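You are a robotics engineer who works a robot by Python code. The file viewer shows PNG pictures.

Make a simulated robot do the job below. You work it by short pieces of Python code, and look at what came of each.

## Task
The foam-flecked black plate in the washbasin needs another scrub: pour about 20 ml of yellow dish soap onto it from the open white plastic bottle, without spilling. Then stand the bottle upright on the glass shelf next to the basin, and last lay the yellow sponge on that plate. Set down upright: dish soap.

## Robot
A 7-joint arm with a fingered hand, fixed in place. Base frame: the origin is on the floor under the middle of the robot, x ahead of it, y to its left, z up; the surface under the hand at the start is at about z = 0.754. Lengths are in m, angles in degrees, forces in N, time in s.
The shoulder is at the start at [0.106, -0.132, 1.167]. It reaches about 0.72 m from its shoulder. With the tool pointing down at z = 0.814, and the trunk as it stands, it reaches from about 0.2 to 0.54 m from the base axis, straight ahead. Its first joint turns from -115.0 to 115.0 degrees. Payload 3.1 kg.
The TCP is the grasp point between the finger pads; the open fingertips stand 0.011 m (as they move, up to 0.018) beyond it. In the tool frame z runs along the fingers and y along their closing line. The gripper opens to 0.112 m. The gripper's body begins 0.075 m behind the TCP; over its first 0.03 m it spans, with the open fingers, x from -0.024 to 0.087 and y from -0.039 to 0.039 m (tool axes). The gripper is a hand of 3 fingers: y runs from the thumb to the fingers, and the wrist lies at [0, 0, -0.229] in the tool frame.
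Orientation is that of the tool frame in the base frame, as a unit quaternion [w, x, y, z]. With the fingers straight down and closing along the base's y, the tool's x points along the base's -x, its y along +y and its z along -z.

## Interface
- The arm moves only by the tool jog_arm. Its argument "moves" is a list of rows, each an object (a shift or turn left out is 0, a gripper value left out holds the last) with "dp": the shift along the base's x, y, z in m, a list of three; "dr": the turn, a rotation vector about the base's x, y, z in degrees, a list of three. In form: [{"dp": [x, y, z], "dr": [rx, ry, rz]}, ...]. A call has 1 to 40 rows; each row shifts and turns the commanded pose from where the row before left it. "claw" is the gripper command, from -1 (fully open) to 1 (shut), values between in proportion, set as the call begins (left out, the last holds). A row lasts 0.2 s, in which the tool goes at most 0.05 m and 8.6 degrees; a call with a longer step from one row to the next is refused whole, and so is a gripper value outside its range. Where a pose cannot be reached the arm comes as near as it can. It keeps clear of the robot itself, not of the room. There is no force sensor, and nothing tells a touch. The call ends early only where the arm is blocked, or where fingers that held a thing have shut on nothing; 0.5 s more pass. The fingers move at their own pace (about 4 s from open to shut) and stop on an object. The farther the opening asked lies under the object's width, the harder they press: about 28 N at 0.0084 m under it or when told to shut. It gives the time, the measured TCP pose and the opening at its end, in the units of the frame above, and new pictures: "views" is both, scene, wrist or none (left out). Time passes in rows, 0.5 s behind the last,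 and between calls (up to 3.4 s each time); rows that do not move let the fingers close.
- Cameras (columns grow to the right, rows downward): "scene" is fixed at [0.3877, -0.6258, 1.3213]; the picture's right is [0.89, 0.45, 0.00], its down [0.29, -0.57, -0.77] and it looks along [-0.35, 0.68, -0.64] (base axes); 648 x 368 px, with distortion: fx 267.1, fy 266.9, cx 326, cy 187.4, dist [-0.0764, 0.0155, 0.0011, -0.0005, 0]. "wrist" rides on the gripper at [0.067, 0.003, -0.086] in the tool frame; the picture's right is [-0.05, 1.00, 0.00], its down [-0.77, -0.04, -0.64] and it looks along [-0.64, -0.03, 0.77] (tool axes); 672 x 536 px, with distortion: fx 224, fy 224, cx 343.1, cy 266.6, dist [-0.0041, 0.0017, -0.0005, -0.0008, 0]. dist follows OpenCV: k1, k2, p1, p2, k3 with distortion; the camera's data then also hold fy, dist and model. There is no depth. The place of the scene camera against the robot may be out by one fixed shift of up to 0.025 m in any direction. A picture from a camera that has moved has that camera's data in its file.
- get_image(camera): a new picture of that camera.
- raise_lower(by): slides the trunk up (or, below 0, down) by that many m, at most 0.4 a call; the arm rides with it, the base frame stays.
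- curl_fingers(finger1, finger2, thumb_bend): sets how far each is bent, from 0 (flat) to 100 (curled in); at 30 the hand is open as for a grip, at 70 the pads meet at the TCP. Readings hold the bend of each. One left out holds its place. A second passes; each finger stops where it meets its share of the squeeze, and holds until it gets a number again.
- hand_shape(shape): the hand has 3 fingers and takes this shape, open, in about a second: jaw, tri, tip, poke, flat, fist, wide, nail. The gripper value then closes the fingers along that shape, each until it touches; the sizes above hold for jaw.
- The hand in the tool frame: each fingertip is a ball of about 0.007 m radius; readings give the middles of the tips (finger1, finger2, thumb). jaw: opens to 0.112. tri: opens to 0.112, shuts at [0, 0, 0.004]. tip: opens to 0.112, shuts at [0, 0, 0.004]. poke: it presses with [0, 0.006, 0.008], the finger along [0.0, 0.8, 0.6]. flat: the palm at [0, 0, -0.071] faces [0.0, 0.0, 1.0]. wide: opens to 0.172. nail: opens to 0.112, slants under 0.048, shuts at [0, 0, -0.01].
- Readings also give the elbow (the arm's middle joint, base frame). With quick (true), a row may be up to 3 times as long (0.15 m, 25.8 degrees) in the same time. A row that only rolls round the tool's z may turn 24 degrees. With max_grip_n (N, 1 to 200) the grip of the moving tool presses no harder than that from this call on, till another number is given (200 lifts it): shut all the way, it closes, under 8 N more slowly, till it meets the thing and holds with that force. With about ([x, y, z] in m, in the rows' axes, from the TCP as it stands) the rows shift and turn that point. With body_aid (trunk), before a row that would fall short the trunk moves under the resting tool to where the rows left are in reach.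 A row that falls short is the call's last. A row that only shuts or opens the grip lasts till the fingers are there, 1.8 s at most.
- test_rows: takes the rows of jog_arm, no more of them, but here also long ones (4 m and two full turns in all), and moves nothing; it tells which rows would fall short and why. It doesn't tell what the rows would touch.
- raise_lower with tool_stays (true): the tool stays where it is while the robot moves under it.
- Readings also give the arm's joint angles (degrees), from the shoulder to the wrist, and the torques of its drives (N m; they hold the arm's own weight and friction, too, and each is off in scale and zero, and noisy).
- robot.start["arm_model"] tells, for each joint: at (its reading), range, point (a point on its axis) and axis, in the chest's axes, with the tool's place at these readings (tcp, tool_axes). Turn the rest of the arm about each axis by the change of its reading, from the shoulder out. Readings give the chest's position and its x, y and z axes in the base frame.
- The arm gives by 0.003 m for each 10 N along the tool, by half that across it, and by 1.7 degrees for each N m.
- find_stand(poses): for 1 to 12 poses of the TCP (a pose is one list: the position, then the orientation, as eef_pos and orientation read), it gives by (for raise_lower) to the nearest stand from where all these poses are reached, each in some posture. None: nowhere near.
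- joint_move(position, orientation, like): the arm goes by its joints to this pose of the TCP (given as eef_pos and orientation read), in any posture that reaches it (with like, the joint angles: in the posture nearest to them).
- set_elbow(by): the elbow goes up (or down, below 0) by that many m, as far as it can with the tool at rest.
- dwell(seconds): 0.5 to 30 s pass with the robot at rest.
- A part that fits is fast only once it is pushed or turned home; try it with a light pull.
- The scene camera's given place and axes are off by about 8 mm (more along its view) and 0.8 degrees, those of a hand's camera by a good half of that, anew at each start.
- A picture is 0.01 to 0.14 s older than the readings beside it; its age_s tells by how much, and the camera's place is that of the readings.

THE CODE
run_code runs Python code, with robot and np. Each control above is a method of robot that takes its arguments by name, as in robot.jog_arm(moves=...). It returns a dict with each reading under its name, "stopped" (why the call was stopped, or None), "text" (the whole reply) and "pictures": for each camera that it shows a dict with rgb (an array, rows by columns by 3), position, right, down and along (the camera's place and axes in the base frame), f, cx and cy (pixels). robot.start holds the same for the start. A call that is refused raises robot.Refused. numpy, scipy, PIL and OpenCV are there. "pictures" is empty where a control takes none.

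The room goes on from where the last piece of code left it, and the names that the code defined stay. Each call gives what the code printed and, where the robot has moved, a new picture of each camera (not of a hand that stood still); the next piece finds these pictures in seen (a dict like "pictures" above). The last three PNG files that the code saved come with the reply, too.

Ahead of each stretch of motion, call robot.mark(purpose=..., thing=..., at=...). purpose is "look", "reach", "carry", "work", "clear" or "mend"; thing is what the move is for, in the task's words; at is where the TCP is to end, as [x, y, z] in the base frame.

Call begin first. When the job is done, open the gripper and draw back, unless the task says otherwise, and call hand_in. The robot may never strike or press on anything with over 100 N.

Request:
begin()

```text
The code runs in /workdir/runs/start0.
clock: 0.0
eef_pos: [0.3893, -0.3237, 1.1396]
orientation: [0.0, 0.0, 1.0, 0.0]
gripper_width: 0.1122
shape: jaw
bend: [30.0, 30.0, 30.0]
fingertips: [[0.0097, 0.062, 0.0046], [-0.0109, 0.0625, 0.0052], [0.0002, -0.0631, 0.0043]]
joint angles: [70.9, -36.9, 20.3, 85.0, 0.0, 74.8, -124.1]
joint torques: [-0.4, 0.13, -7.13, -3.26, -0.03, 0.07, 0.03]
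elbow: [0.1996, -0.1962, 1.3957]
trunk travel left (down, up): [-0.764, 0.226]
chest position: [0.0005, -0.0005, 1.1877]
chest axes: [[1.0, -0.0002, -0.0006], [0.0002, 1.0, 0.001], [0.0006, -0.001, 1.0]]
at 0 s; pictures: scene, wrist
```

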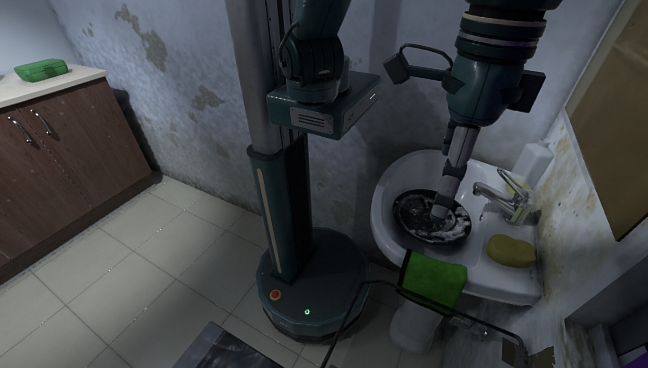

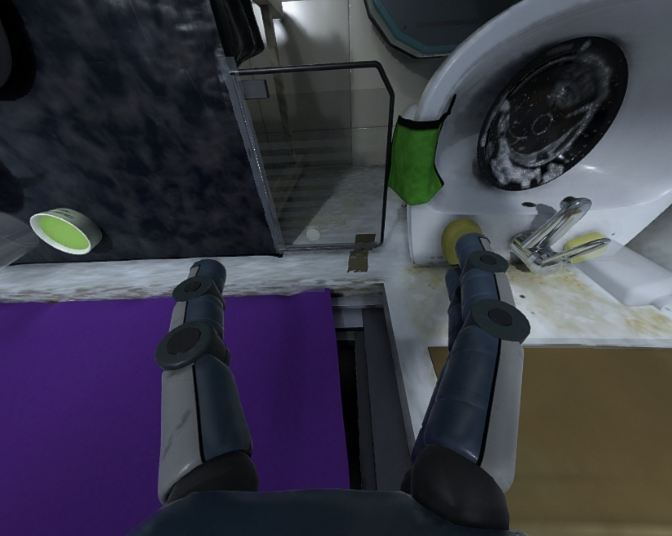

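```python
import numpy as np, cv2
from PIL import Image
s=robot.start
print(s.keys())
print(s['arm_model'])
for k,p in s['pictures'].items():
    print(k,{a:b for a,b in p.items() if a!='rgb'})
def up(p,name,box=None,k=3,gamma=1.0):
    im=p['rgb']
    if box: im=im[box[1]:box[3],box[0]:box[2]]
    im=cv2.resize(im,None,fx=k,fy=k,interpolation=cv2.INTER_CUBIC)
    im=(255*(im/255.)**gamma).astype(np.uint8)
    Image.fromarray(im).save(name)
up(s['pictures']['scene'],'a.png',(330,90,648,368),4,0.7)
up(s['pictures']['wrist'],'b.png',(336,0,672,350),4,0.8)
up(s['pictures']['wrist'],'c.png',(150,0,486,350),4,0.8)
```

```text
dict_keys(['stopped', 'text', 'clock', 'eef_pos', 'orientation', 'gripper_width', 'shape', 'bend', 'fingertips', 'joint angles', 'joint torques', 'elbow', 'trunk travel left (down, up)', 'chest position', 'chest axes', 'pictures', 'arm_model'])
{'at': [70.87, -36.89, 20.25, 84.96, 0.04, 74.76, -124.07], 'range': [[-112.0, 112.0], [-135.0, 135.0], [-18.0, 155.0], [2.0, 147.0], [-164.0, 164.0], [-115.0, 115.0], [-172.0, 172.0]], 'point': [[0.0594, 0.001, -0.0999], [0.1052, -0.1311, -0.0197], [0.1052, -0.1311, 0.0003], [0.1986, -0.194, 0.2098], [0.2641, -0.2381, 0.223], [0.3877, -0.3215, 0.1827], [0.3878, -0.3215, 0.1127]], 'axis': [[0.0006, -0.001, -1.0], [0.0006, -0.001, -1.0], [0.559, 0.8292, -0.0005], [0.559, 0.8292, -0.0005], [0.8003, -0.5396, -0.2614], [0.5591, 0.8291, 0.0002], [0.0014, -0.0008, -1.0]], 'slides': [False, False, False, False, False, False, False], 'tcp': [0.388, -0.3217, -0.0461], 'tool_axes': [[-1.0, -0.0012, -0.0014], [-0.0012, 1.0, -0.0008], [0.0014, -0.0008, -1.0]]}
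scene {'position': array([ 0.3877, -0.6258,  1.3213]), 'right': array([0.8912, 0.4537, 0.    ]), 'down': array([ 0.2906, -0.5709, -0.7679]), 'along': array([-0.3484,  0.6843, -0.6406]), 'f': 267.1, 'cx': 326.0, 'cy': 187.4, 'fy': 266.9, 'dist': array([-0.0764,  0.0155,  0.0011, -0.0005,  0.    ]), 'model': 'radial', 'age_s': 0.104}
wrist {'position': array([ 0.3224, -0.3217,  1.2265]), 'right': array([4.370e-02, 9.991e-01, 9.000e-04]), 'down': array([ 0.7711, -0.0342,  0.6358]), 'along': array([ 0.6352, -0.0271, -0.7719]), 'f': 224.0, 'cx': 343.1, 'cy': 266.6, 'fy': 224.0, 'dist': array([-0.0041,  0.0017, -0.0005, -0.0008,  0.    ]), 'model': 'radial', 'age_s': 0.039}
at 0 s; pictures: a.png, b.png, c.png
```

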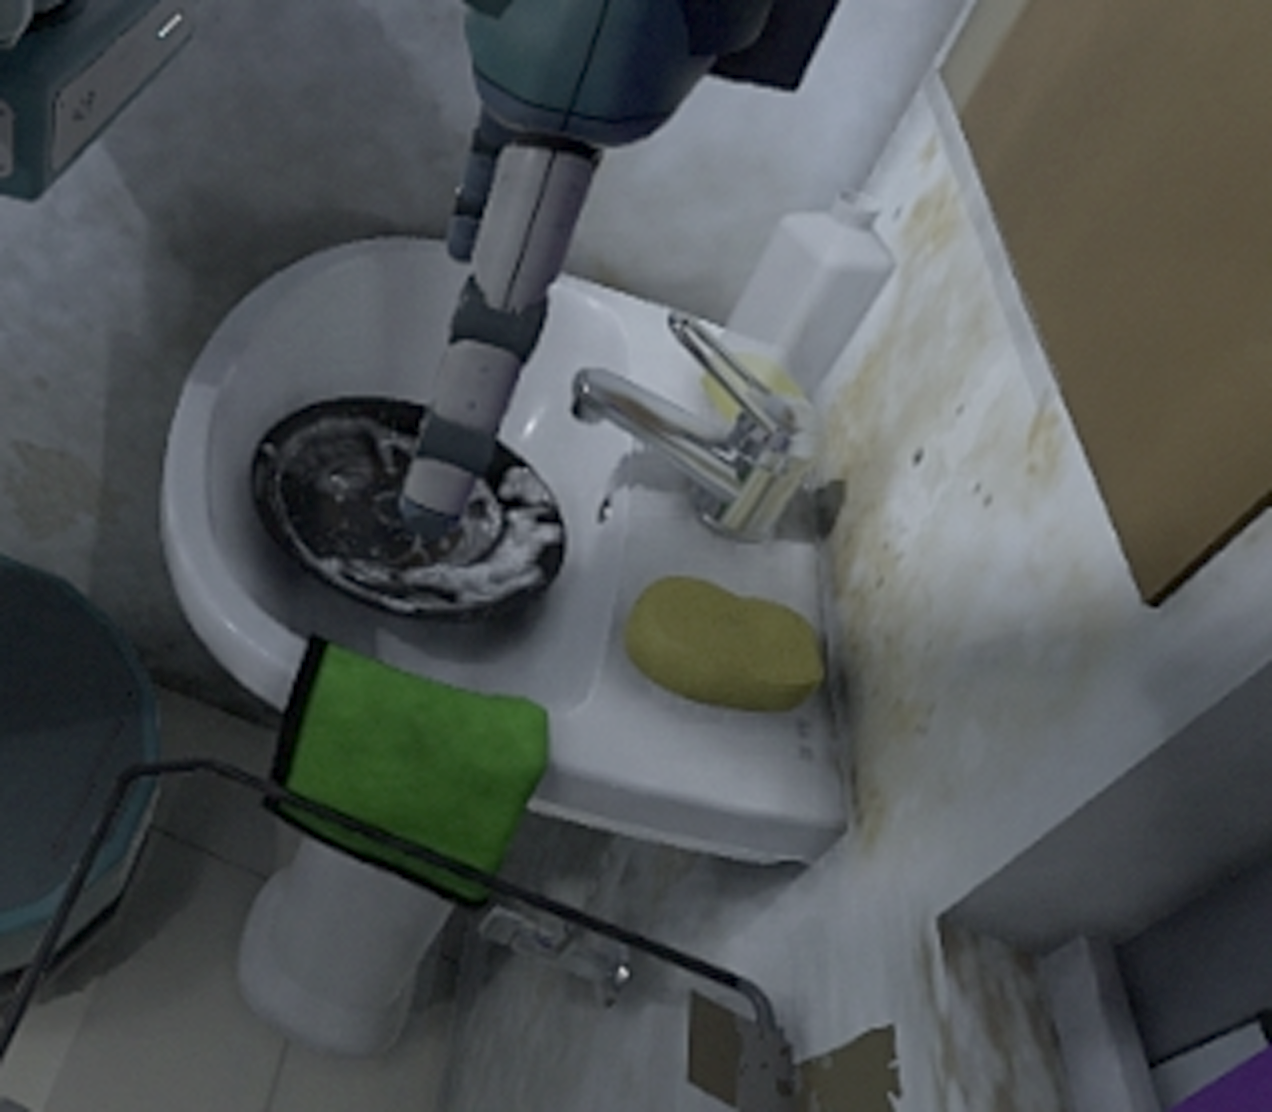

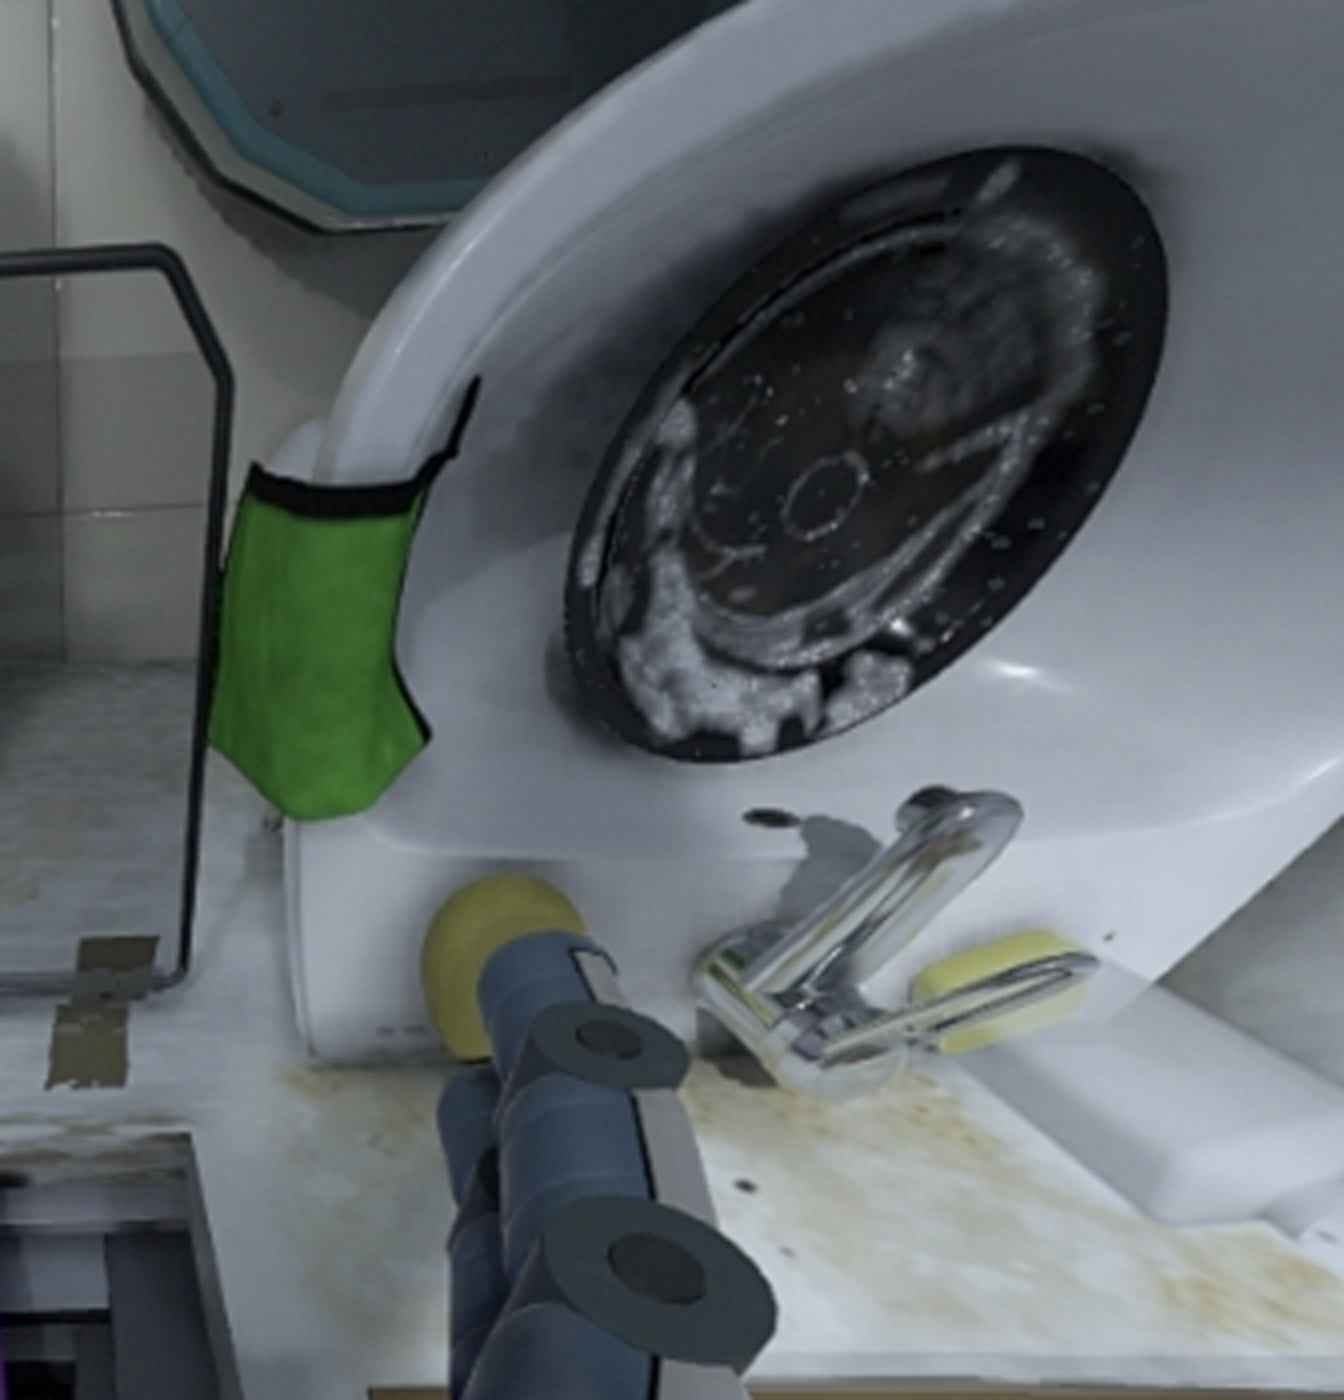

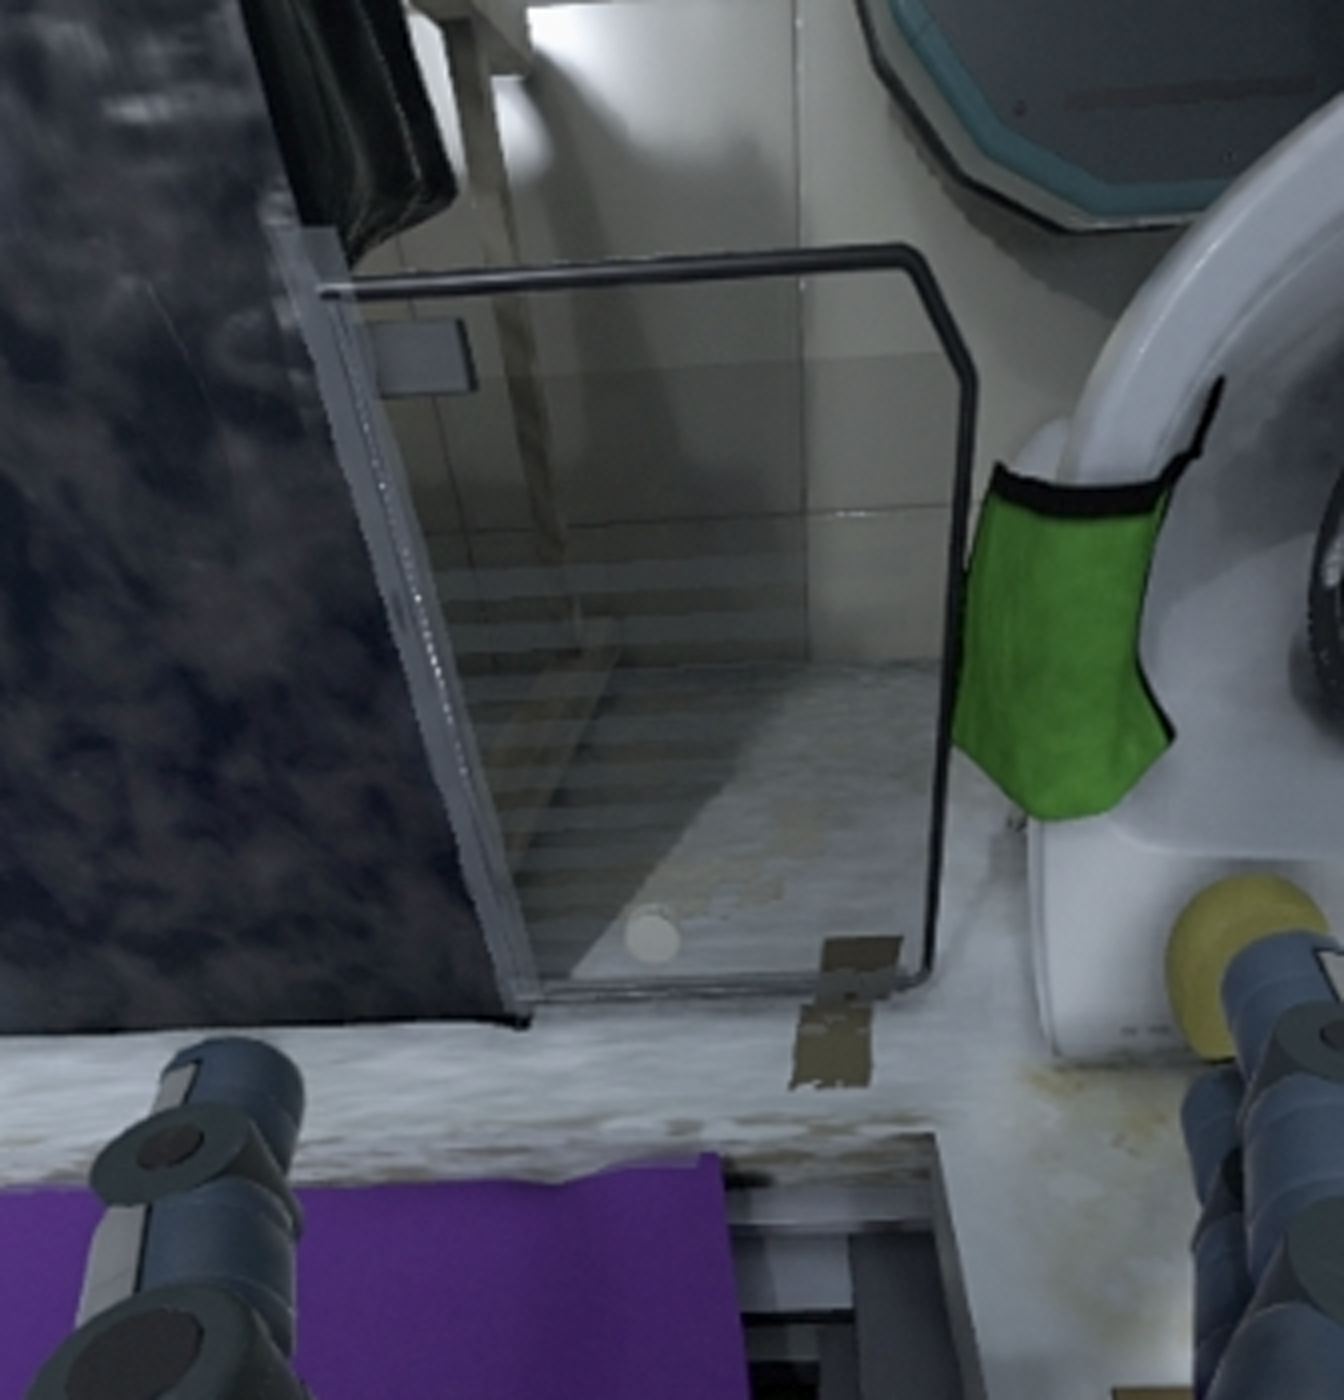

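```python
from scipy.spatial.transform import Rotation as Rot
def Kof(p): return np.array([[p['f'],0,p['cx']],[0,p.get('fy',p['f']),p['cy']],[0,0,1.]])
def Rof(p): return np.array([p['right'],p['down'],p['along']])
def ray(p,u,v):
    n=cv2.undistortPointsIter(np.array([[[u,v]]],float),Kof(p),np.array(p['dist'],float),None,None,(cv2.TERM_CRITERIA_COUNT,50,1e-9))[0,0]
    d=Rof(p).T@np.array([n[0],n[1],1]); return np.array(p['position']),d/np.linalg.norm(d)
def proj(p,X):
    X=np.atleast_2d(np.array(X,float)); c=(X-p['position'])@Rof(p).T
    return cv2.projectPoints(c,np.zeros(3),np.zeros(3),Kof(p),np.array(p['dist'],float))[0][:,0]
def onz(p,u,v,z,ax=2):
    o,d=ray(p,u,v); return o+d*(z-o[ax])/d[ax]
def tri(*obs):
    A=np.zeros((3,3));b=np.zeros(3);rs=[]
    for p,u,v in obs:
        o,d=ray(p,u,v);M=np.eye(3)-np.outer(d,d);A+=M;b+=M@o;rs.append((o,M))
    X=np.linalg.solve(A,b)
    return X.round(4),[round(float(np.linalg.norm(M@(X-o))),4) for o,M in rs]
S0=s['pictures']['scene'];W0=s['pictures']['wrist']
sa=lambda x,y:(S0,330+(x+.5)/4-.5,90+(y+.5)/4-.5)
wb=lambda x,y:(W0,336+(x+.5)/4-.5,(y+.5)/4-.5)
wc=lambda x,y:(W0,150+(x+.5)/4-.5,(y+.5)/4-.5)
for n,a,b in [('overflow',sa(605,510),wb(772,818)),('lever tip',sa(675,320),wb(1095,963)),('spout',sa(582,385),wb(985,805)),('cloth hem out',sa(268,800),wb(255,465)),('mirror corner',sa(1150,603),wb(370,1388)),('wall dot',sa(918,457),wb(745,1186)),('window corner',sa(940,917),wc(932,1133)),('shelf corner1',sa(130,772),wc(908,252)),('shelf corner2',sa(205,765),wc(968,378)),('shelf corner3',sa(760,1000),wc(925,975)),('bottle shoulder near',sa(828,268),wb(1344,1130)),('bottle shoulder wall',sa(890,262),wb(1170,1215)),('basin corner',sa(850,820),wb(312,1055)),('tape',sa(692,993),wc(901,937))]:
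    print(n,tri(a,b))
up(S0,'a.png',(470,130,570,240),10,0.8)
up(W0,'b.png',(542,190,672,330),9,0.9)
```

```text
overflow (array([0.5682, 0.1172, 0.7137]), [0.0007, 0.0007])
lever tip (array([0.5584, 0.1428, 0.8862]), [0.0045, 0.0045])
spout (array([0.5151, 0.1255, 0.8184]), [0.0014, 0.0014])
cloth hem out (array([ 0.388 , -0.1983,  0.6326]), [0.0029, 0.0029])
mirror corner (array([ 0.6961, -0.1853,  1.0033]), [0.0039, 0.0039])
wall dot (array([0.7059, 0.0601, 0.8814]), [0.0034, 0.0034])
window corner (array([ 0.697 , -0.2435,  0.8351]), [0.0019, 0.0019])
shelf corner1 (array([ 0.302 , -0.261 ,  0.7014]), [0.0034, 0.0034])
shelf corner2 (array([ 0.345, -0.23 ,  0.694]), [0.0014, 0.0014])
shelf corner3 (array([ 0.6848, -0.2285,  0.6851]), [0.0011, 0.0011])
bottle shoulder near (array([0.7178, 0.4301, 0.829 ]), [0.0173, 0.0173])
bottle shoulder wall (array([0.6969, 0.2477, 0.9184]), [0.0035, 0.0035])
basin corner (array([ 0.6945, -0.1535,  0.7715]), [0.0003, 0.0003])
tape (array([ 0.6426, -0.2495,  0.6997]), [0.0017, 0.0017])
at 0 s; pictures: a.png, b.png
```

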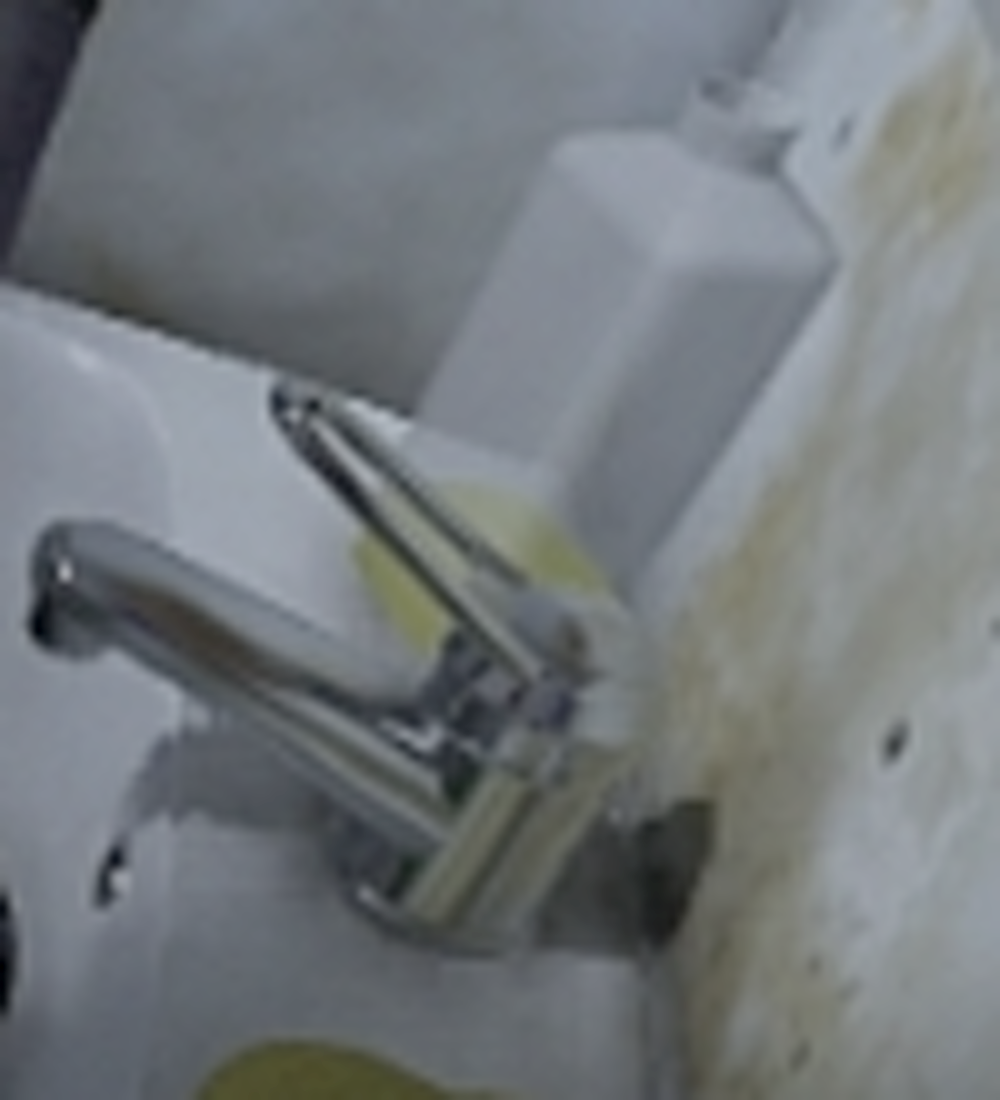

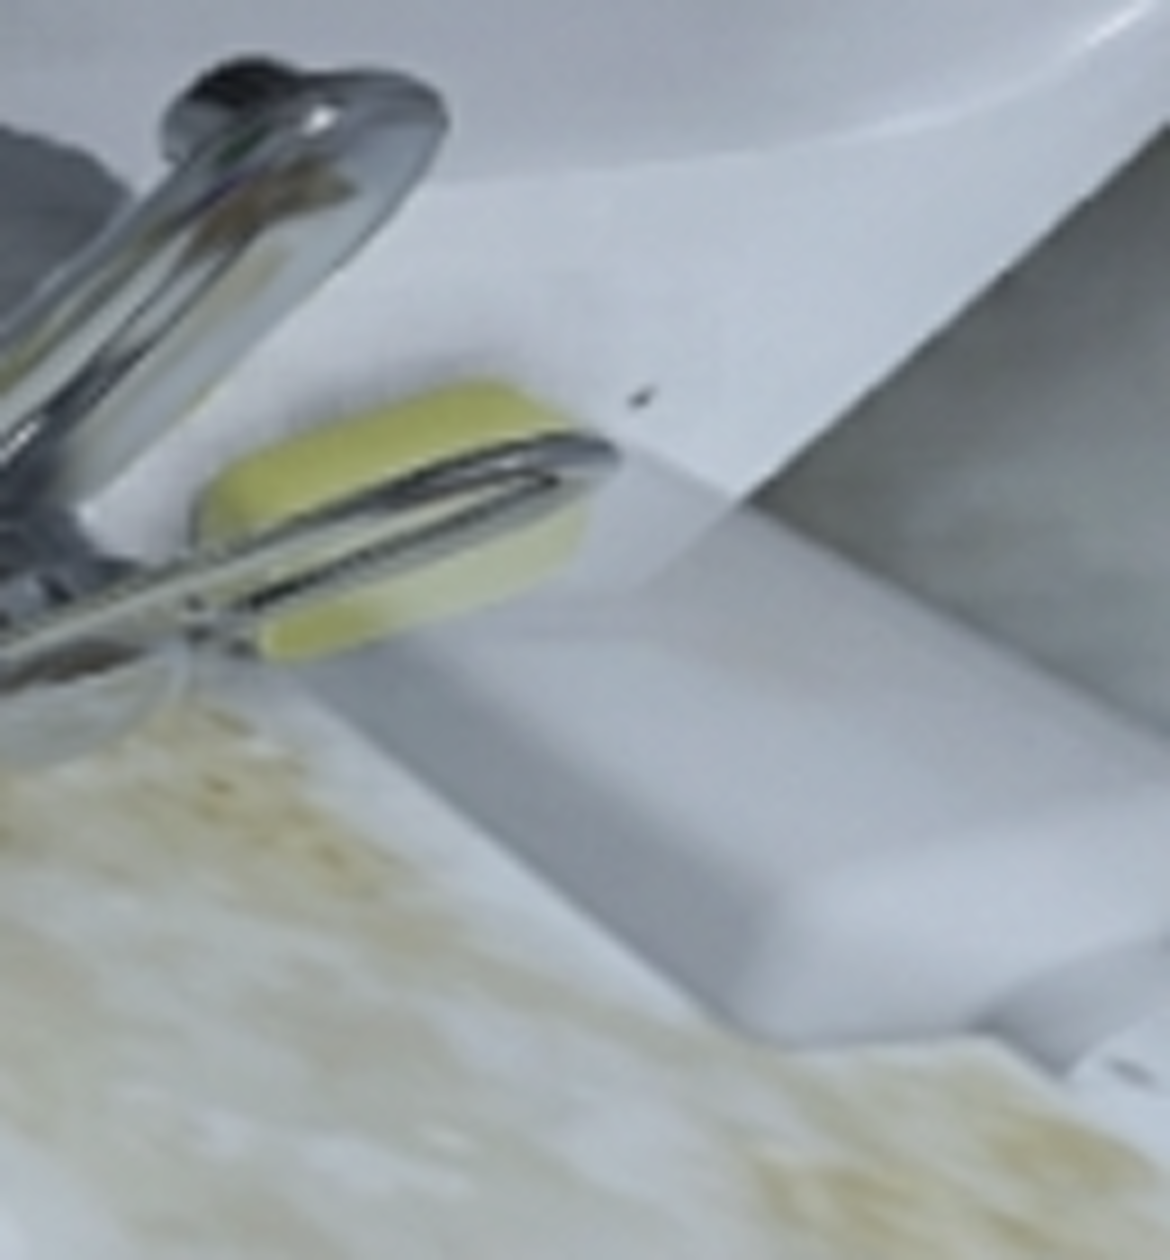

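```python
s10=lambda x,y:(S0,470+(x+.5)/10-.5,130+(y+.5)/10-.5)
w9=lambda x,y:(W0,542+(x+.5)/9-.5,190+(y+.5)/9-.5)
print(tri(s10(662,262),w9(775,880)),tri(s10(835,265),w9(750,1035)),tri(s10(778,172),w9(985,1030)),tri(s10(800,132),w9(1062,1078)))
for z in (0.92,0.94):
    print(z,[onz(*s10(*q),z).round(3) for q in [(550,155),(662,262),(838,265)]])
for z in (0.754,0.77,0.79):
    print(z,[onz(*w9(*q),z).round(3) for q in [(205,480),(490,372)]])
print('thumb',proj(S0,np.array(s['eef_pos'])+[0,-0.0631,-0.0043]),sa(432,518)[1:])
print('f1',proj(S0,np.array(s['eef_pos'])+[-0.0097,0.062,-0.0046]))
# plate outline
pw=[(1010,146),(1120,180),(1168,300),(1130,450),(1000,625),(860,725),(720,763),(610,720),(566,600),(610,430),(720,280),(870,178)]
ps=[(252,470),(280,415),(360,396),(520,460),(566,540),(530,595),(440,617),(330,592),(275,540)]
def circ(P):
    P=np.array(P)[:,:2];A=np.c_[2*P,np.ones(len(P))];x=np.linalg.lstsq(A,(P**2).sum(1),rcond=None)[0];r=np.sqrt(x[2]+x[0]**2+x[1]**2);return x[:2].round(4),round(r,4),np.std(np.linalg.norm(P-x[:2],axis=1)).round(4)
for z in (0.66,0.68,0.70,0.72,0.74):
    print(z,circ([onz(*wb(*q),z) for q in pw]),circ([onz(*sa(*q),z) for q in ps]))
print('floor/wall',onz(*wc(810,662),0),onz(*wc(930,662),0),'tile x',onz(*wc(805,513),0))
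up(S0,'a.png',None,2,0.7)
up(W0,'b.png',None,2,0.7)
```

```text
(array([0.6454, 0.2056, 0.923 ]), [0.0023, 0.0023]) (array([0.6974, 0.2394, 0.9204]), [0.0038, 0.0038]) (array([0.6766, 0.256 , 0.9375]), [0.0041, 0.0041]) (array([0.6769, 0.2583, 0.9503]), [0.0043, 0.0043])
0.92 [array([0.619, 0.26 , 0.92 ]), array([0.645, 0.207, 0.92 ]), array([0.695, 0.232, 0.92 ])]
0.94 [array([0.608, 0.216, 0.94 ]), array([0.633, 0.165, 0.94 ]), array([0.68 , 0.189, 0.94 ])]
0.754 [array([0.659, 0.224, 0.754]), array([0.627, 0.281, 0.754])]
0.77 [array([0.648, 0.205, 0.77 ]), array([0.616, 0.26 , 0.77 ])]
0.79 [array([0.633, 0.182, 0.79 ]), array([0.604, 0.235, 0.79 ])]
thumb [[428.77590388 193.84874123]] (437.625, 219.125)
f1 [[437.73750546 139.98355653]]
0.66 (array([0.4156, 0.1137]), np.float64(0.1398), np.float64(0.0021)) (array([0.4174, 0.1185]), np.float64(0.1347), np.float64(0.0028))
0.68 (array([0.4123, 0.0983]), np.float64(0.1349), np.float64(0.002)) (array([0.4165, 0.096 ]), np.float64(0.1306), np.float64(0.0027))
0.7 (array([0.409 , 0.0829]), np.float64(0.1299), np.float64(0.002)) (array([0.4156, 0.0735]), np.float64(0.1265), np.float64(0.0026))
0.72 (array([0.4057, 0.0676]), np.float64(0.125), np.float64(0.0019)) (array([0.4147, 0.051 ]), np.float64(0.1225), np.float64(0.0025))
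0.74 (array([0.4024, 0.0522]), np.float64(0.1201), np.float64(0.0018)) (array([0.4138, 0.0285]), np.float64(0.1184), np.float64(0.0025))
floor/wall [ 0.65518881 -0.28833891  0.        ] [ 0.66186762 -0.13334174  0.        ] tile x [ 0.48964338 -0.29108171  0.        ]
at 0 s; pictures: a.png, b.png
```

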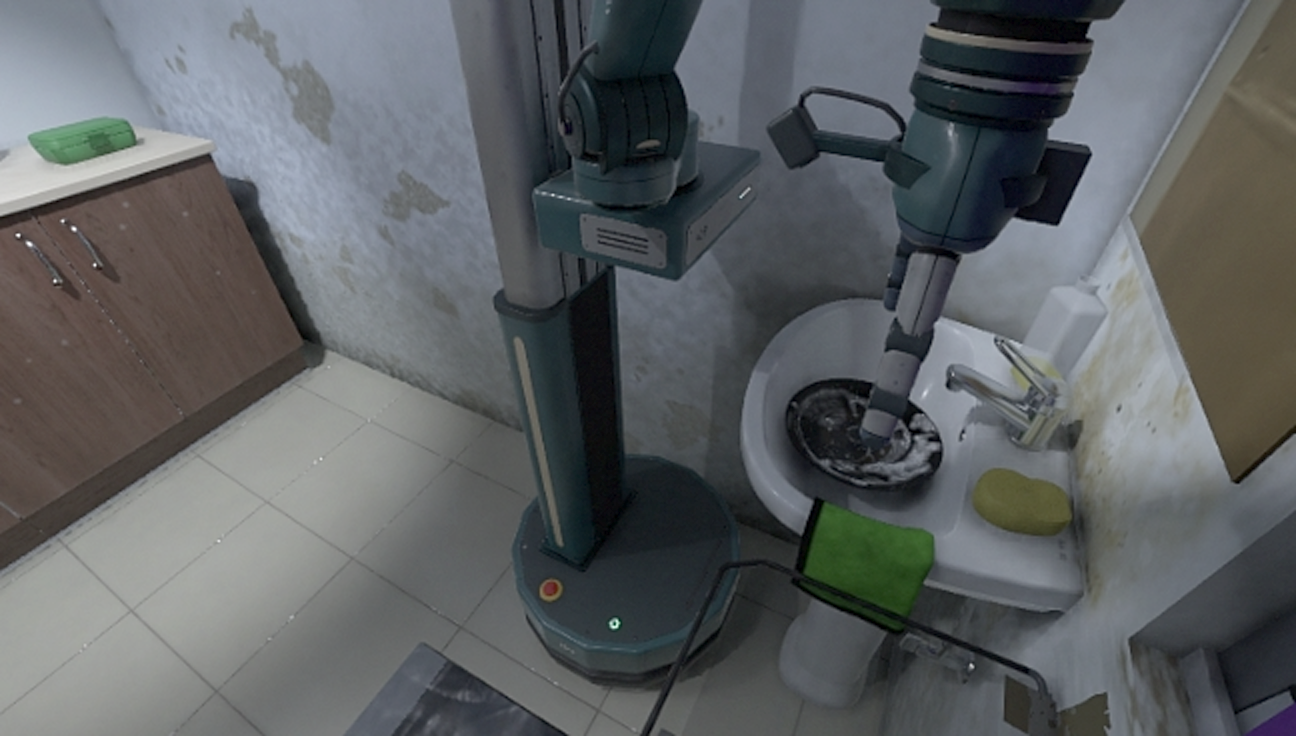

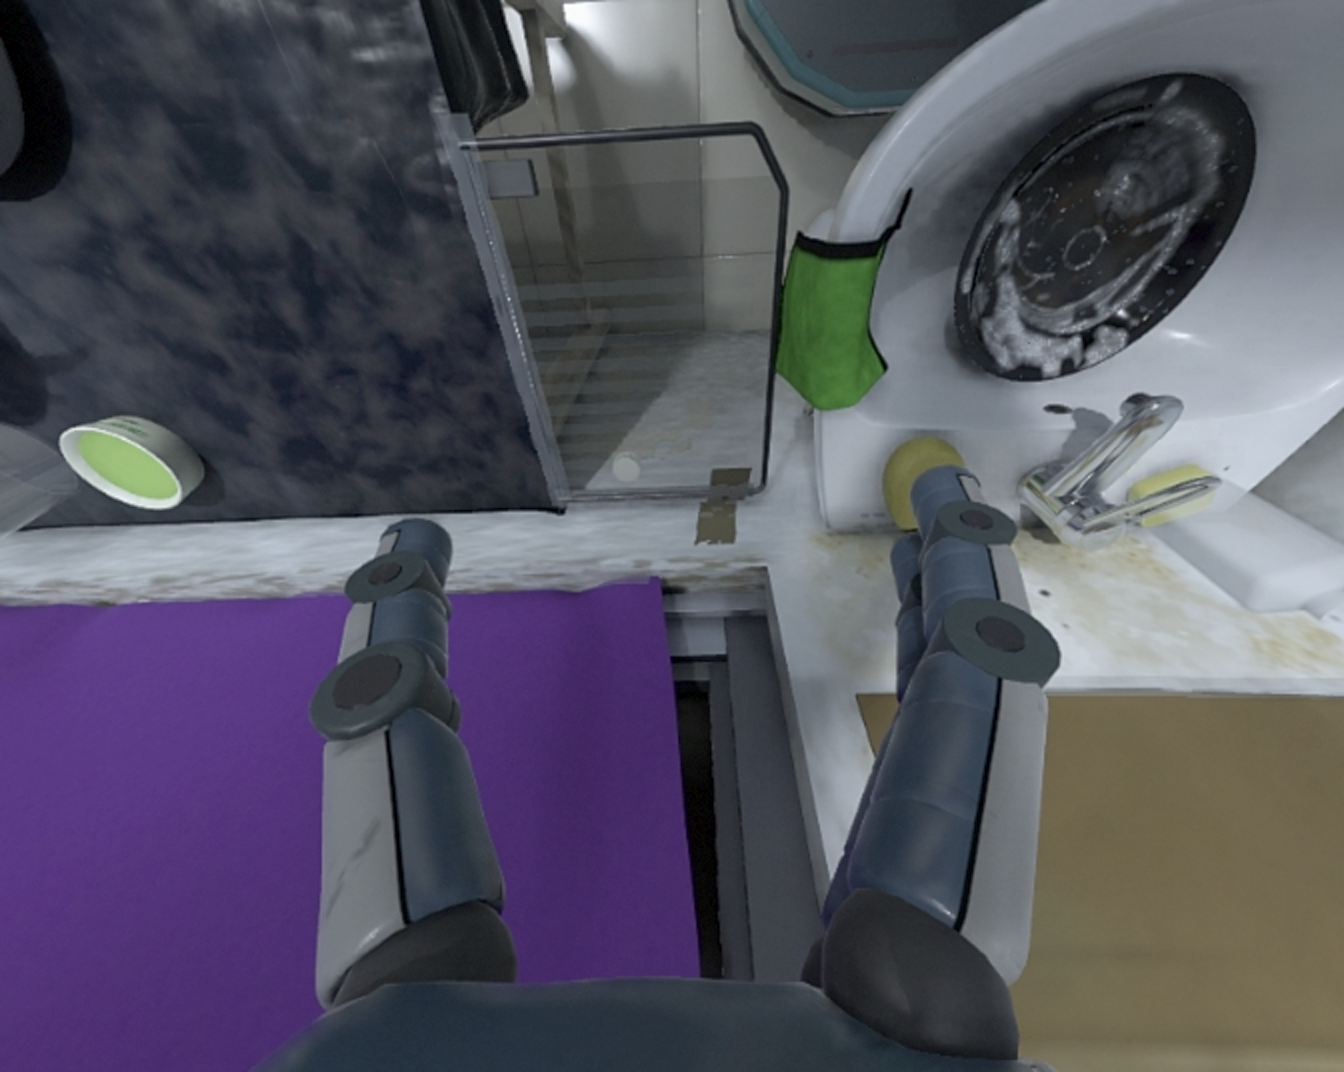

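```python
from scipy.optimize import least_squares
def adj(p,x):
    q=dict(p);R=Rot.from_rotvec(np.radians(x[3:6]))
    q['position']=np.array(p['position'])+x[:3]
    for k in('right','down','along'): q[k]=R.apply(p[k])
    return q
pairs=[('overflow',sa(605,510),wb(772,818)),('lever tip',s10(280,390),w9(612,452)),('cloth hem out',sa(268,800),wb(255,465)),('mirror corner',sa(1150,603),wb(370,1388)),('wall dot',sa(918,457),wb(745,1186)),('window corner',sa(940,917),wc(932,1133)),('shelf corner1',sa(130,772),wc(908,252)),('shelf corner2',sa(205,765),wc(968,378)),('shelf corner3',sa(760,1000),wc(925,975)),('tape',sa(692,993),wc(901,937)),('dot2',s10(843,130),w9(1128,1070)),('bs1',s10(662,262),w9(775,880)),('bs2',s10(835,265),w9(750,1035)),('neck',s10(778,172),w9(985,1030)),('lip',s10(800,132),w9(1062,1078)),('spout',sa(582,385),wb(985,805))]
thumb=np.array(s['eef_pos'])+[0,-0.0631,-0.0043]
def res(x):
    S=adj(S0,x);r=[]
    for i,(n,a,b) in enumerate(pairs):
        X=x[6+3*i:9+3*i]
        r+=list(proj(S,X)[0]-a[1:]);r+=list(proj(W0,X)[0]-b[1:])
        if n=='tape': r.append((X[2]-0.754)/0.01)
    r+=list((proj(S,thumb)[0]-np.array([438,216.5]))/1.5)
    r+=list(x[:3]/0.015)+list(x[3:6]/0.8)
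    return np.array(r)
x0=np.r_[np.zeros(6),np.concatenate([tri(a,b)[0] for n,a,b in pairs])]
o=least_squares(res,x0);xs=o.x[:6];print(xs.round(4),o.cost)
for i,(n,a,b) in enumerate(pairs):print(n,o.x[6+3*i:9+3*i].round(3))
S1=adj(S0,xs)
for z in (0.72,0.74,0.76):
    print(z,circ([onz(*wb(*q),z) for q in pw]),circ([onz(S1,*sa(*q)[1:],z) for q in ps]))
zz=o.x[6+3*11+2]
print([onz(S1,*s10(*q)[1:],zz).round(3) for q in [(550,155),(662,262),(838,265)]])
up(S0,'a.png',(400,110,500,240),8,0.7)
```

```text
[-0.0162  0.0274  0.0043 -0.3457 -0.4209 -0.1576] 4.116715070998173
overflow [0.538 0.063 0.778]
lever tip [0.521 0.071 0.942]
cloth hem out [ 0.379 -0.212  0.695]
mirror corner [ 0.656 -0.199  1.031]
wall dot [0.662 0.017 0.924]
window corner [ 0.659 -0.251  0.877]
shelf corner1 [ 0.301 -0.268  0.757]
shelf corner2 [ 0.341 -0.241  0.752]
shelf corner3 [ 0.649 -0.237  0.74 ]
tape [ 0.61  -0.257  0.754]
dot2 [0.667 0.256 0.961]
bs1 [0.606 0.14  0.963]
bs2 [0.654 0.174 0.96 ]
neck [0.634 0.187 0.976]
lip [0.635 0.19  0.987]
spout [0.489 0.063 0.877]
0.72 (array([0.4057, 0.0676]), np.float64(0.125), np.float64(0.0019)) (array([0.405 , 0.0751]), np.float64(0.1222), np.float64(0.0025))
0.74 (array([0.4024, 0.0522]), np.float64(0.1201), np.float64(0.0018)) (array([0.4039, 0.0529]), np.float64(0.1182), np.float64(0.0024))
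0.76 (array([0.3991, 0.0368]), np.float64(0.1151), np.float64(0.0017)) (array([0.4028, 0.0306]), np.float64(0.1141), np.float64(0.0023))
[array([0.584, 0.192, 0.963]), array([0.607, 0.145, 0.963]), array([0.652, 0.167, 0.963])]
at 0 s; pictures: a.png
```

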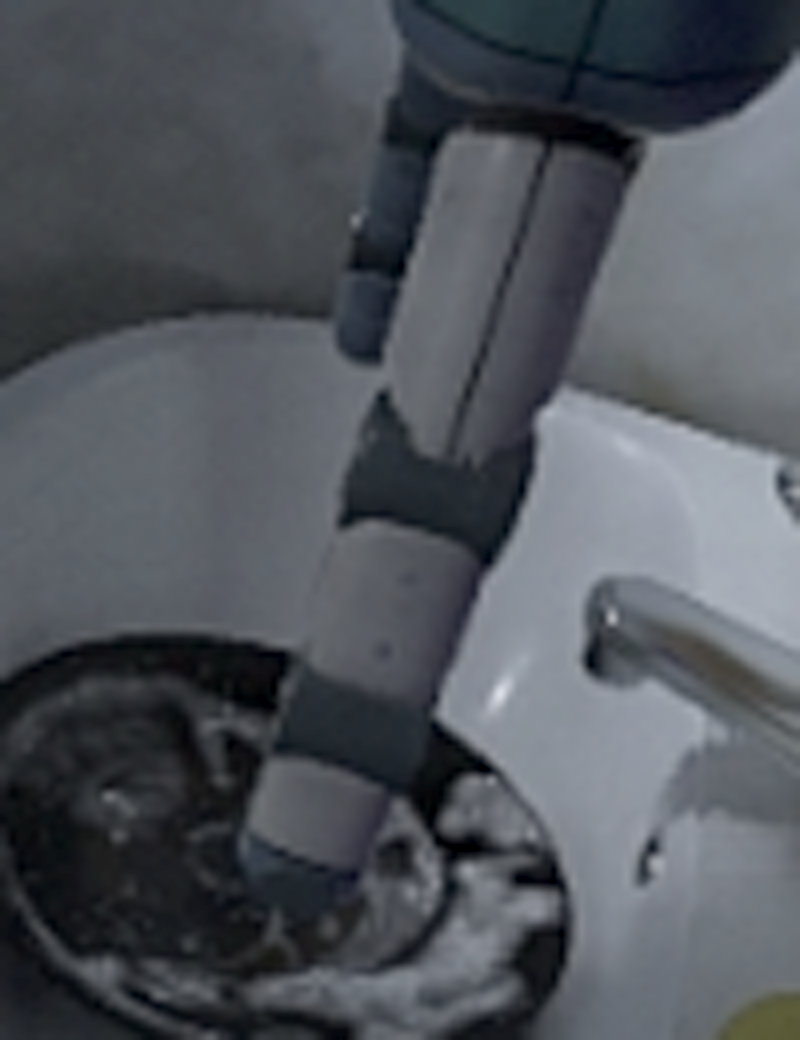

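```python
print(proj(S1,np.array(s['eef_pos'])+[-0.0097,0.062,-0.0046]))
def RT(yaw,pitch,roll=0):
    # tool z heading yaw, pitched down by pitch; tool x (camera) on top
    base=Rot.from_matrix(np.array([[0,0,1],[0,-1,0],[1,0,0.]]).T)
    return Rot.from_euler('ZYX',[yaw,pitch,roll],degrees=True)*base
def q2R(q): return Rot.from_quat([q[1],q[2],q[3],q[0]])
def R2q(R): q=R.as_quat(); return [float(q[3]),float(q[0]),float(q[1]),float(q[2])]
def pose(p,R): return [float(v) for v in p]+R2q(R)
cur=[np.array(s['eef_pos']),q2R(s['orientation'])]
def rows_from(fn,vp=0.04,vr=7.5,ease=True,nmin=2):
    T=np.linspace(0,1,401);P=[fn(t) for t in T]
    c=[0]
    for a,b in zip(P,P[1:]): c.append(c[-1]+max(np.linalg.norm(b[0]-a[0])/vp,np.degrees((b[1]*a[1].inv()).magnitude())/vr,1e-9))
    c=np.array(c);n=max(nmin,int(np.ceil(c[-1]+(2 if ease else 0))))
    w=np.ones(n)
    if ease:
        for i,f in enumerate((0.33,0.67)):
            if i<n: w[i]=min(w[i],f);w[n-1-i]=min(w[n-1-i],f)
    ts=np.interp(np.cumsum(w)/w.sum()*c[-1],c,T)
    prev=fn(0);rows=[]
    for t in ts:
        q=fn(t);rows.append({'dp':[float(v) for v in q[0]-prev[0]],'dr':[float(v) for v in np.degrees((q[1]*prev[1].inv()).as_rotvec())]});prev=q
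    return rows,list(prev)
def bez(pts,t):
    pts=[np.array(p,float) for p in pts]
    while len(pts)>1: pts=[a*(1-t)+b*t for a,b in zip(pts,pts[1:])]
    return pts[0]
def line(a,p,R,via=()):
    rv=(R*a[1].inv()).as_rotvec()
    return lambda t:(bez([a[0],*via,p],t),Rot.from_rotvec(rv*t)*a[1])
print(np.degrees((RT(180,90)*cur[1].inv()).magnitude()))
print(robot.find_stand(poses=[pose([0.615,0.178,0.93],RT(25,22)),pose([0.48,0.115,1.02],RT(25,22)),pose([0.36,0.0,0.85],RT(50,124)),pose([0.36,0.0,0.85],RT(25,124)),pose([0.52,-0.33,0.86],RT(-10,22)),pose([0.60,-0.08,0.85],RT(0,60))])['text'])
p0=cur[0].copy()
f1=lambda t:(bez([p0,[0.42,-0.05,1.14],[0.47,0.11,1.04]],t),RT(180-155*min(1,t/0.85),90-68*max(0,(t-0.5)/0.5)**1.5))
rows,end=rows_from(f1,0.045,8.2);print(len(rows))
r2,e2=rows_from(line(end,[0.615,0.178,0.93],RT(25,22)))
t=robot.test_rows(moves=rows+r2);print(t)
```

```text
[[444.79746244 152.73192723]]
1.4528904249413225e-14
by: -0.1
26
{'stopped': None, 'text': 'every row is in reach\nfingertips at the last pose, as now bent (base frame): [[0.648, 0.126, 0.938], [0.642, 0.123, 0.919], [0.591, 0.238, 0.929]]', 'every row is in reach': '', 'fingertips at the last pose, as now bent (base frame)': [[0.648, 0.126, 0.938], [0.642, 0.123, 0.919], [0.591, 0.238, 0.929]], 'pictures': {}}
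at 0 s; pictures: scene, wrist
```

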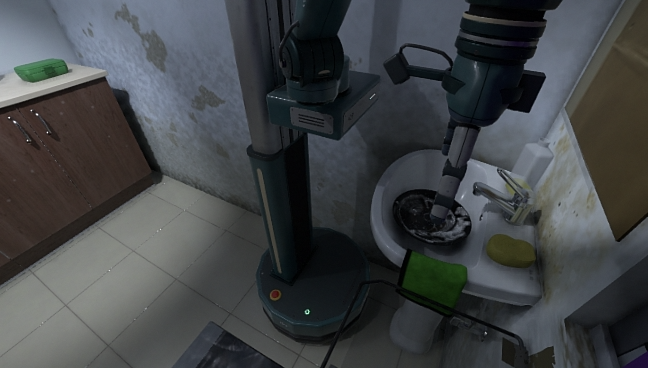

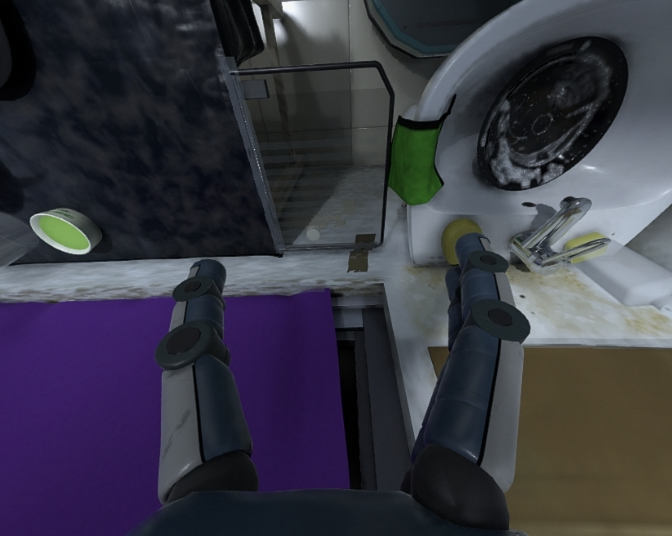

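```python
am=s['arm_model'];q0=np.array(am['at']);rng=np.array(am['range']);PT=np.array(am['point']);AX=np.array(am['axis'])
def fk(q,cz):
    R=np.eye(3);t=np.zeros(3);pts=[]
    for i in range(7):
        pts.append(R@PT[i]+t+[0,0,cz])
        Ri=Rot.from_rotvec(AX[i]*np.radians(q[i]-q0[i])).as_matrix()
        t=t+R@(PT[i]-Ri@PT[i]);R=R@Ri
    return R@np.array(am['tcp'])+t+[0,0,cz],Rot.from_matrix(R@np.array(am['tool_axes']).T),np.array(pts)
def ik(p,R,cz,qi):
    def r(q):
        a,b,_=fk(q,cz);return np.r_[(a-p)*1000,np.degrees((b*R.inv()).as_rotvec())*4,(q-qi)*0.01]
    o=least_squares(r,np.clip(qi,rng[:,0]+.1,rng[:,1]-.1),bounds=(rng[:,0],rng[:,1]));return o.x,np.linalg.norm(o.fun[:6])
for by in (-0.1,-0.16,-0.22):
    print(by);q=np.array([30,-60,30,100,0,0,90.])
    for n,p,R in [('pre',[0.47,0.11,1.04],RT(25,22)),('grasp',[0.615,0.178,0.93],RT(25,22)),('mid',[0.42,0.07,0.93],RT(30,60)),('pour25',[0.36,0.03,0.85],RT(25,124)),('pour50',[0.37,0.0,0.84],RT(50,124)),('shelf',[0.53,-0.33,0.86],RT(-10,22)),('sponge',[0.60,-0.09,0.85],RT(0,60)),('plate',[0.40,0.05,0.75],RT(0,60))]:
        q,e=ik(np.array(p),R,1.1877+by,q);print('  ',n,q.round(),round(e,1),fk(q,1.1877+by)[2][3].round(2))
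sp=[(625,630),(645,588),(690,576),(740,595),(790,608),(822,650),(815,697),(770,711),(690,697),(645,672)]
print([onz(S1,*sa(*q)[1:],0.845).round(3)[:2] for q in sp])
print([onz(S1,*sa(*q)[1:],0.825).round(3)[:2] for q in [(400,237),(250,290),(185,385),(162,500),(200,640),(280,712),(555,272),(720,322)]])
print('left wall',onz(S1,160,172,0),onz(S1,255,214,0))
```

```text
-0.1
   pre [ 55. -99.   8. 147.  26. -44.  79.] 0.0 [ 0.19 -0.07  1.32]
   grasp [ 42. -77.  50. 109.  13. -47.  85.] 0.0 [0.33 0.02 1.21]
   mid [  80. -112.   22.  122.  -10.    6.  102.] 0.0 [ 0.19 -0.07  1.29]
   pour25 [ 46. -75.  53.  92.   3.  70.  93.] 0.0 [0.34 0.   1.2 ]
   pour50 [ 46. -80.  53.  95. -10.  65.  81.] 0.0 [0.33 0.02 1.2 ]
   shelf [104. -76.  67.  94. -22. -50.  98.] 0.0 [ 0.23 -0.24  1.15]
   sponge [ 71. -77.  54.  86. -16.  11. 111.] 0.0 [ 0.31 -0.11  1.2 ]
   plate [  59. -107.   60.  126.   41.  -34.   98.] 0.0 [0.28 0.04 1.18]
-0.16
   pre [ 52. -97.  -7. 143.  40. -29.  61.] 0.0 [ 0.15 -0.11  1.27]
   grasp [ 44. -79.  38. 110.  16. -37.  81.] 0.0 [0.3  0.   1.19]
   mid [ 61. -95.   3. 130.  -8.  17. 102.] 0.0 [ 0.17 -0.09  1.26]
   pour25 [ 36. -65.  39. 101.   2.  74.  92.] 0.0 [0.32 0.   1.19]
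   pour50 [ 37. -70.  38. 105. -10.  70.  79.] 0.0 [0.32 0.01 1.19]
   shelf [ 95. -65.  52. 109. -24. -50.  99.] 0.0 [ 0.23 -0.24  1.15]
   sponge [ 61. -66.  40.  96. -10.  15. 104.] 0.0 [ 0.3  -0.11  1.19]
   plate [ 47. -96.  43. 142.  43. -33.  97.] 0.0 [0.28 0.04 1.18]
-0.22
   pre [  64. -107.   -9.  127.   71.  -17.   27.] 0.0 [ 0.12 -0.13  1.21]
   grasp [ 61. -96.  37.  94.  29. -20.  67.] 0.0 [ 0.26 -0.02  1.14]
   mid [  80. -112.    7.  109.   -2.   34.   93.] 0.0 [ 0.14 -0.1   1.2 ]
   pour25 [ 49. -79.  37.  86.   3.  91.  94.] 0.0 [ 0.3  -0.02  1.14]
   pour50 [ 51. -85.  36.  91.  -9.  86.  77.] 0.0 [ 0.28 -0.01  1.14]
   shelf [106. -78.  43. 103. -29. -37. 107.] 0.0 [ 0.19 -0.22  1.12]
   sponge [ 68. -74.  36.  86.  -6.  29. 100.] 0.0 [ 0.28 -0.11  1.14]
   plate [ 101. -135.   39.  108.  -53.   18.  172.] 16.3 [ 0.18 -0.04  1.13]
[array([ 0.534, -0.114]), array([ 0.544, -0.075]), array([ 0.569, -0.053]), array([ 0.597, -0.055]), array([ 0.625, -0.053]), array([ 0.64 , -0.078]), array([ 0.633, -0.116]), array([ 0.61 , -0.137]), array([ 0.569, -0.146]), array([ 0.545, -0.14 ])]
[array([0.34 , 0.286]), array([0.243, 0.142]), array([0.234, 0.001]), array([ 0.258, -0.117]), array([ 0.316, -0.212]), array([ 0.37 , -0.238]), array([0.472, 0.293]), array([0.604, 0.282])]
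left wall [-1.66948161  0.33936439  0.        ] [-0.63616175  0.32191364  0.        ]
at 0 s; pictures: none, as the robot has not moved
```

```python
log=[]
def show(r):
    log.append(r)
    print({k:r[k] for k in ('stopped','clock','eef_pos','gripper_width','joint angles','joint torques','chest position')})
    print('err',(np.array(r['eef_pos'])-cur[0]).round(4),np.degrees((q2R(r['orientation'])*cur[1].inv()).as_rotvec()).round(2))
def go(fn,vp=0.04,vr=7.5,ease=True,extra=0,**kw):
    global cur
    rows,end=rows_from(fn,vp,vr,ease)
    rows+=[{'dp':[0,0,0]}]*extra
    t=robot.test_rows(moves=rows)
    if 'every row is in reach' not in t['text']:
        print('NOT MOVED',t['text']);return None
    r=robot.jog_arm(moves=rows,**kw);cur=end;show(r);return r
robot.mark(purpose='reach',thing='dish soap bottle',at=[0.485,0.117,1.025])
r=robot.raise_lower(by=-0.11);cur[0]=cur[0]+[0,0,-0.11];show(r)
p0=cur[0].copy()
f1=lambda t:(bez([p0,[0.42,-0.05,1.06],[0.485,0.117,1.025]],t),RT(180-155*min(1,t/0.9),90-60*max(0,(t-0.5)/0.5)**1.5))
r=go(f1,0.045,8.2)
```

```text
{'stopped': None, 'clock': 1.9, 'eef_pos': [0.3894, -0.3239, 1.0296], 'gripper_width': 0.1122, 'joint angles': [70.8, -36.7, 20.2, 85.0, 0.1, 74.8, -124.1], 'joint torques': [-0.13, -0.29, -6.77, -3.1, -0.05, 0.0, 0.05], 'chest position': [0.0009, -0.0004, 1.0771]}
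err [ 0.0001 -0.0002  0.    ] [0. 0. 0.]
{'stopped': None, 'clock': 10.3, 'eef_pos': [0.4845, 0.1175, 1.0241], 'gripper_width': 0.1122, 'joint angles': [-81.2, 106.7, 12.5, 130.4, 101.6, 43.2, -47.1], 'joint torques': [-0.07, 0.17, -5.86, -3.15, 0.19, 0.58, 0.07], 'chest position': [0.0007, 0.0029, 1.0764]}
err [-0.0005  0.0005 -0.0009] [-0.11 -0.04  0.15]
at 10 s; pictures: scene, wrist
```

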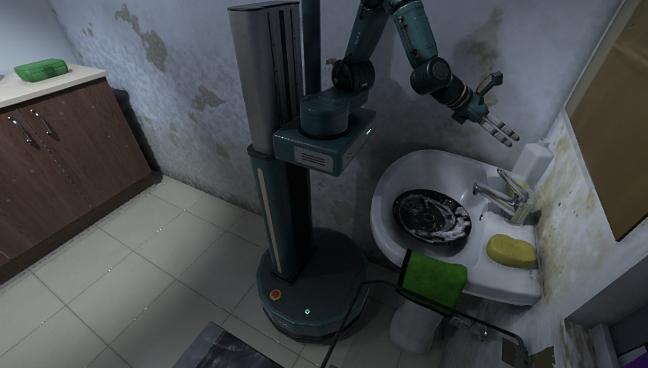

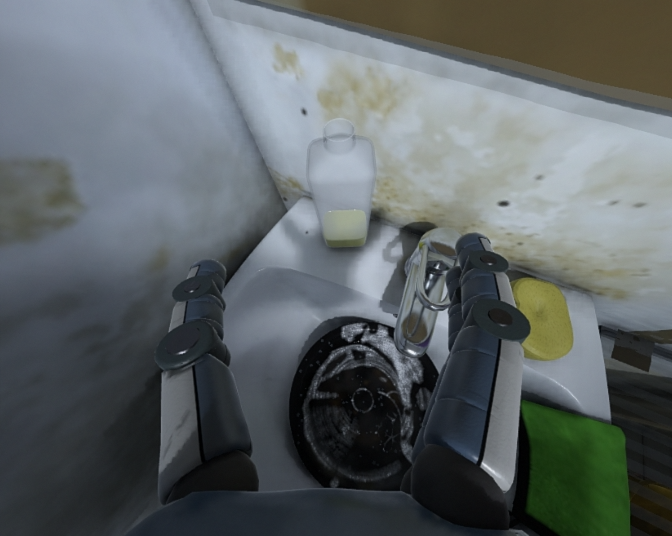

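```python
W1=seen['wrist'];Sb=seen['scene'];r1=r
up(W1,'a.png',(285,105,395,260),8,1.3)
up(W1,'b.png',(270,90,672,500),3,0.9)
up(Sb,'c.png',(440,60,580,240),6,0.8)
```

```text
at 10 s; pictures: a.png, b.png, c.png
```

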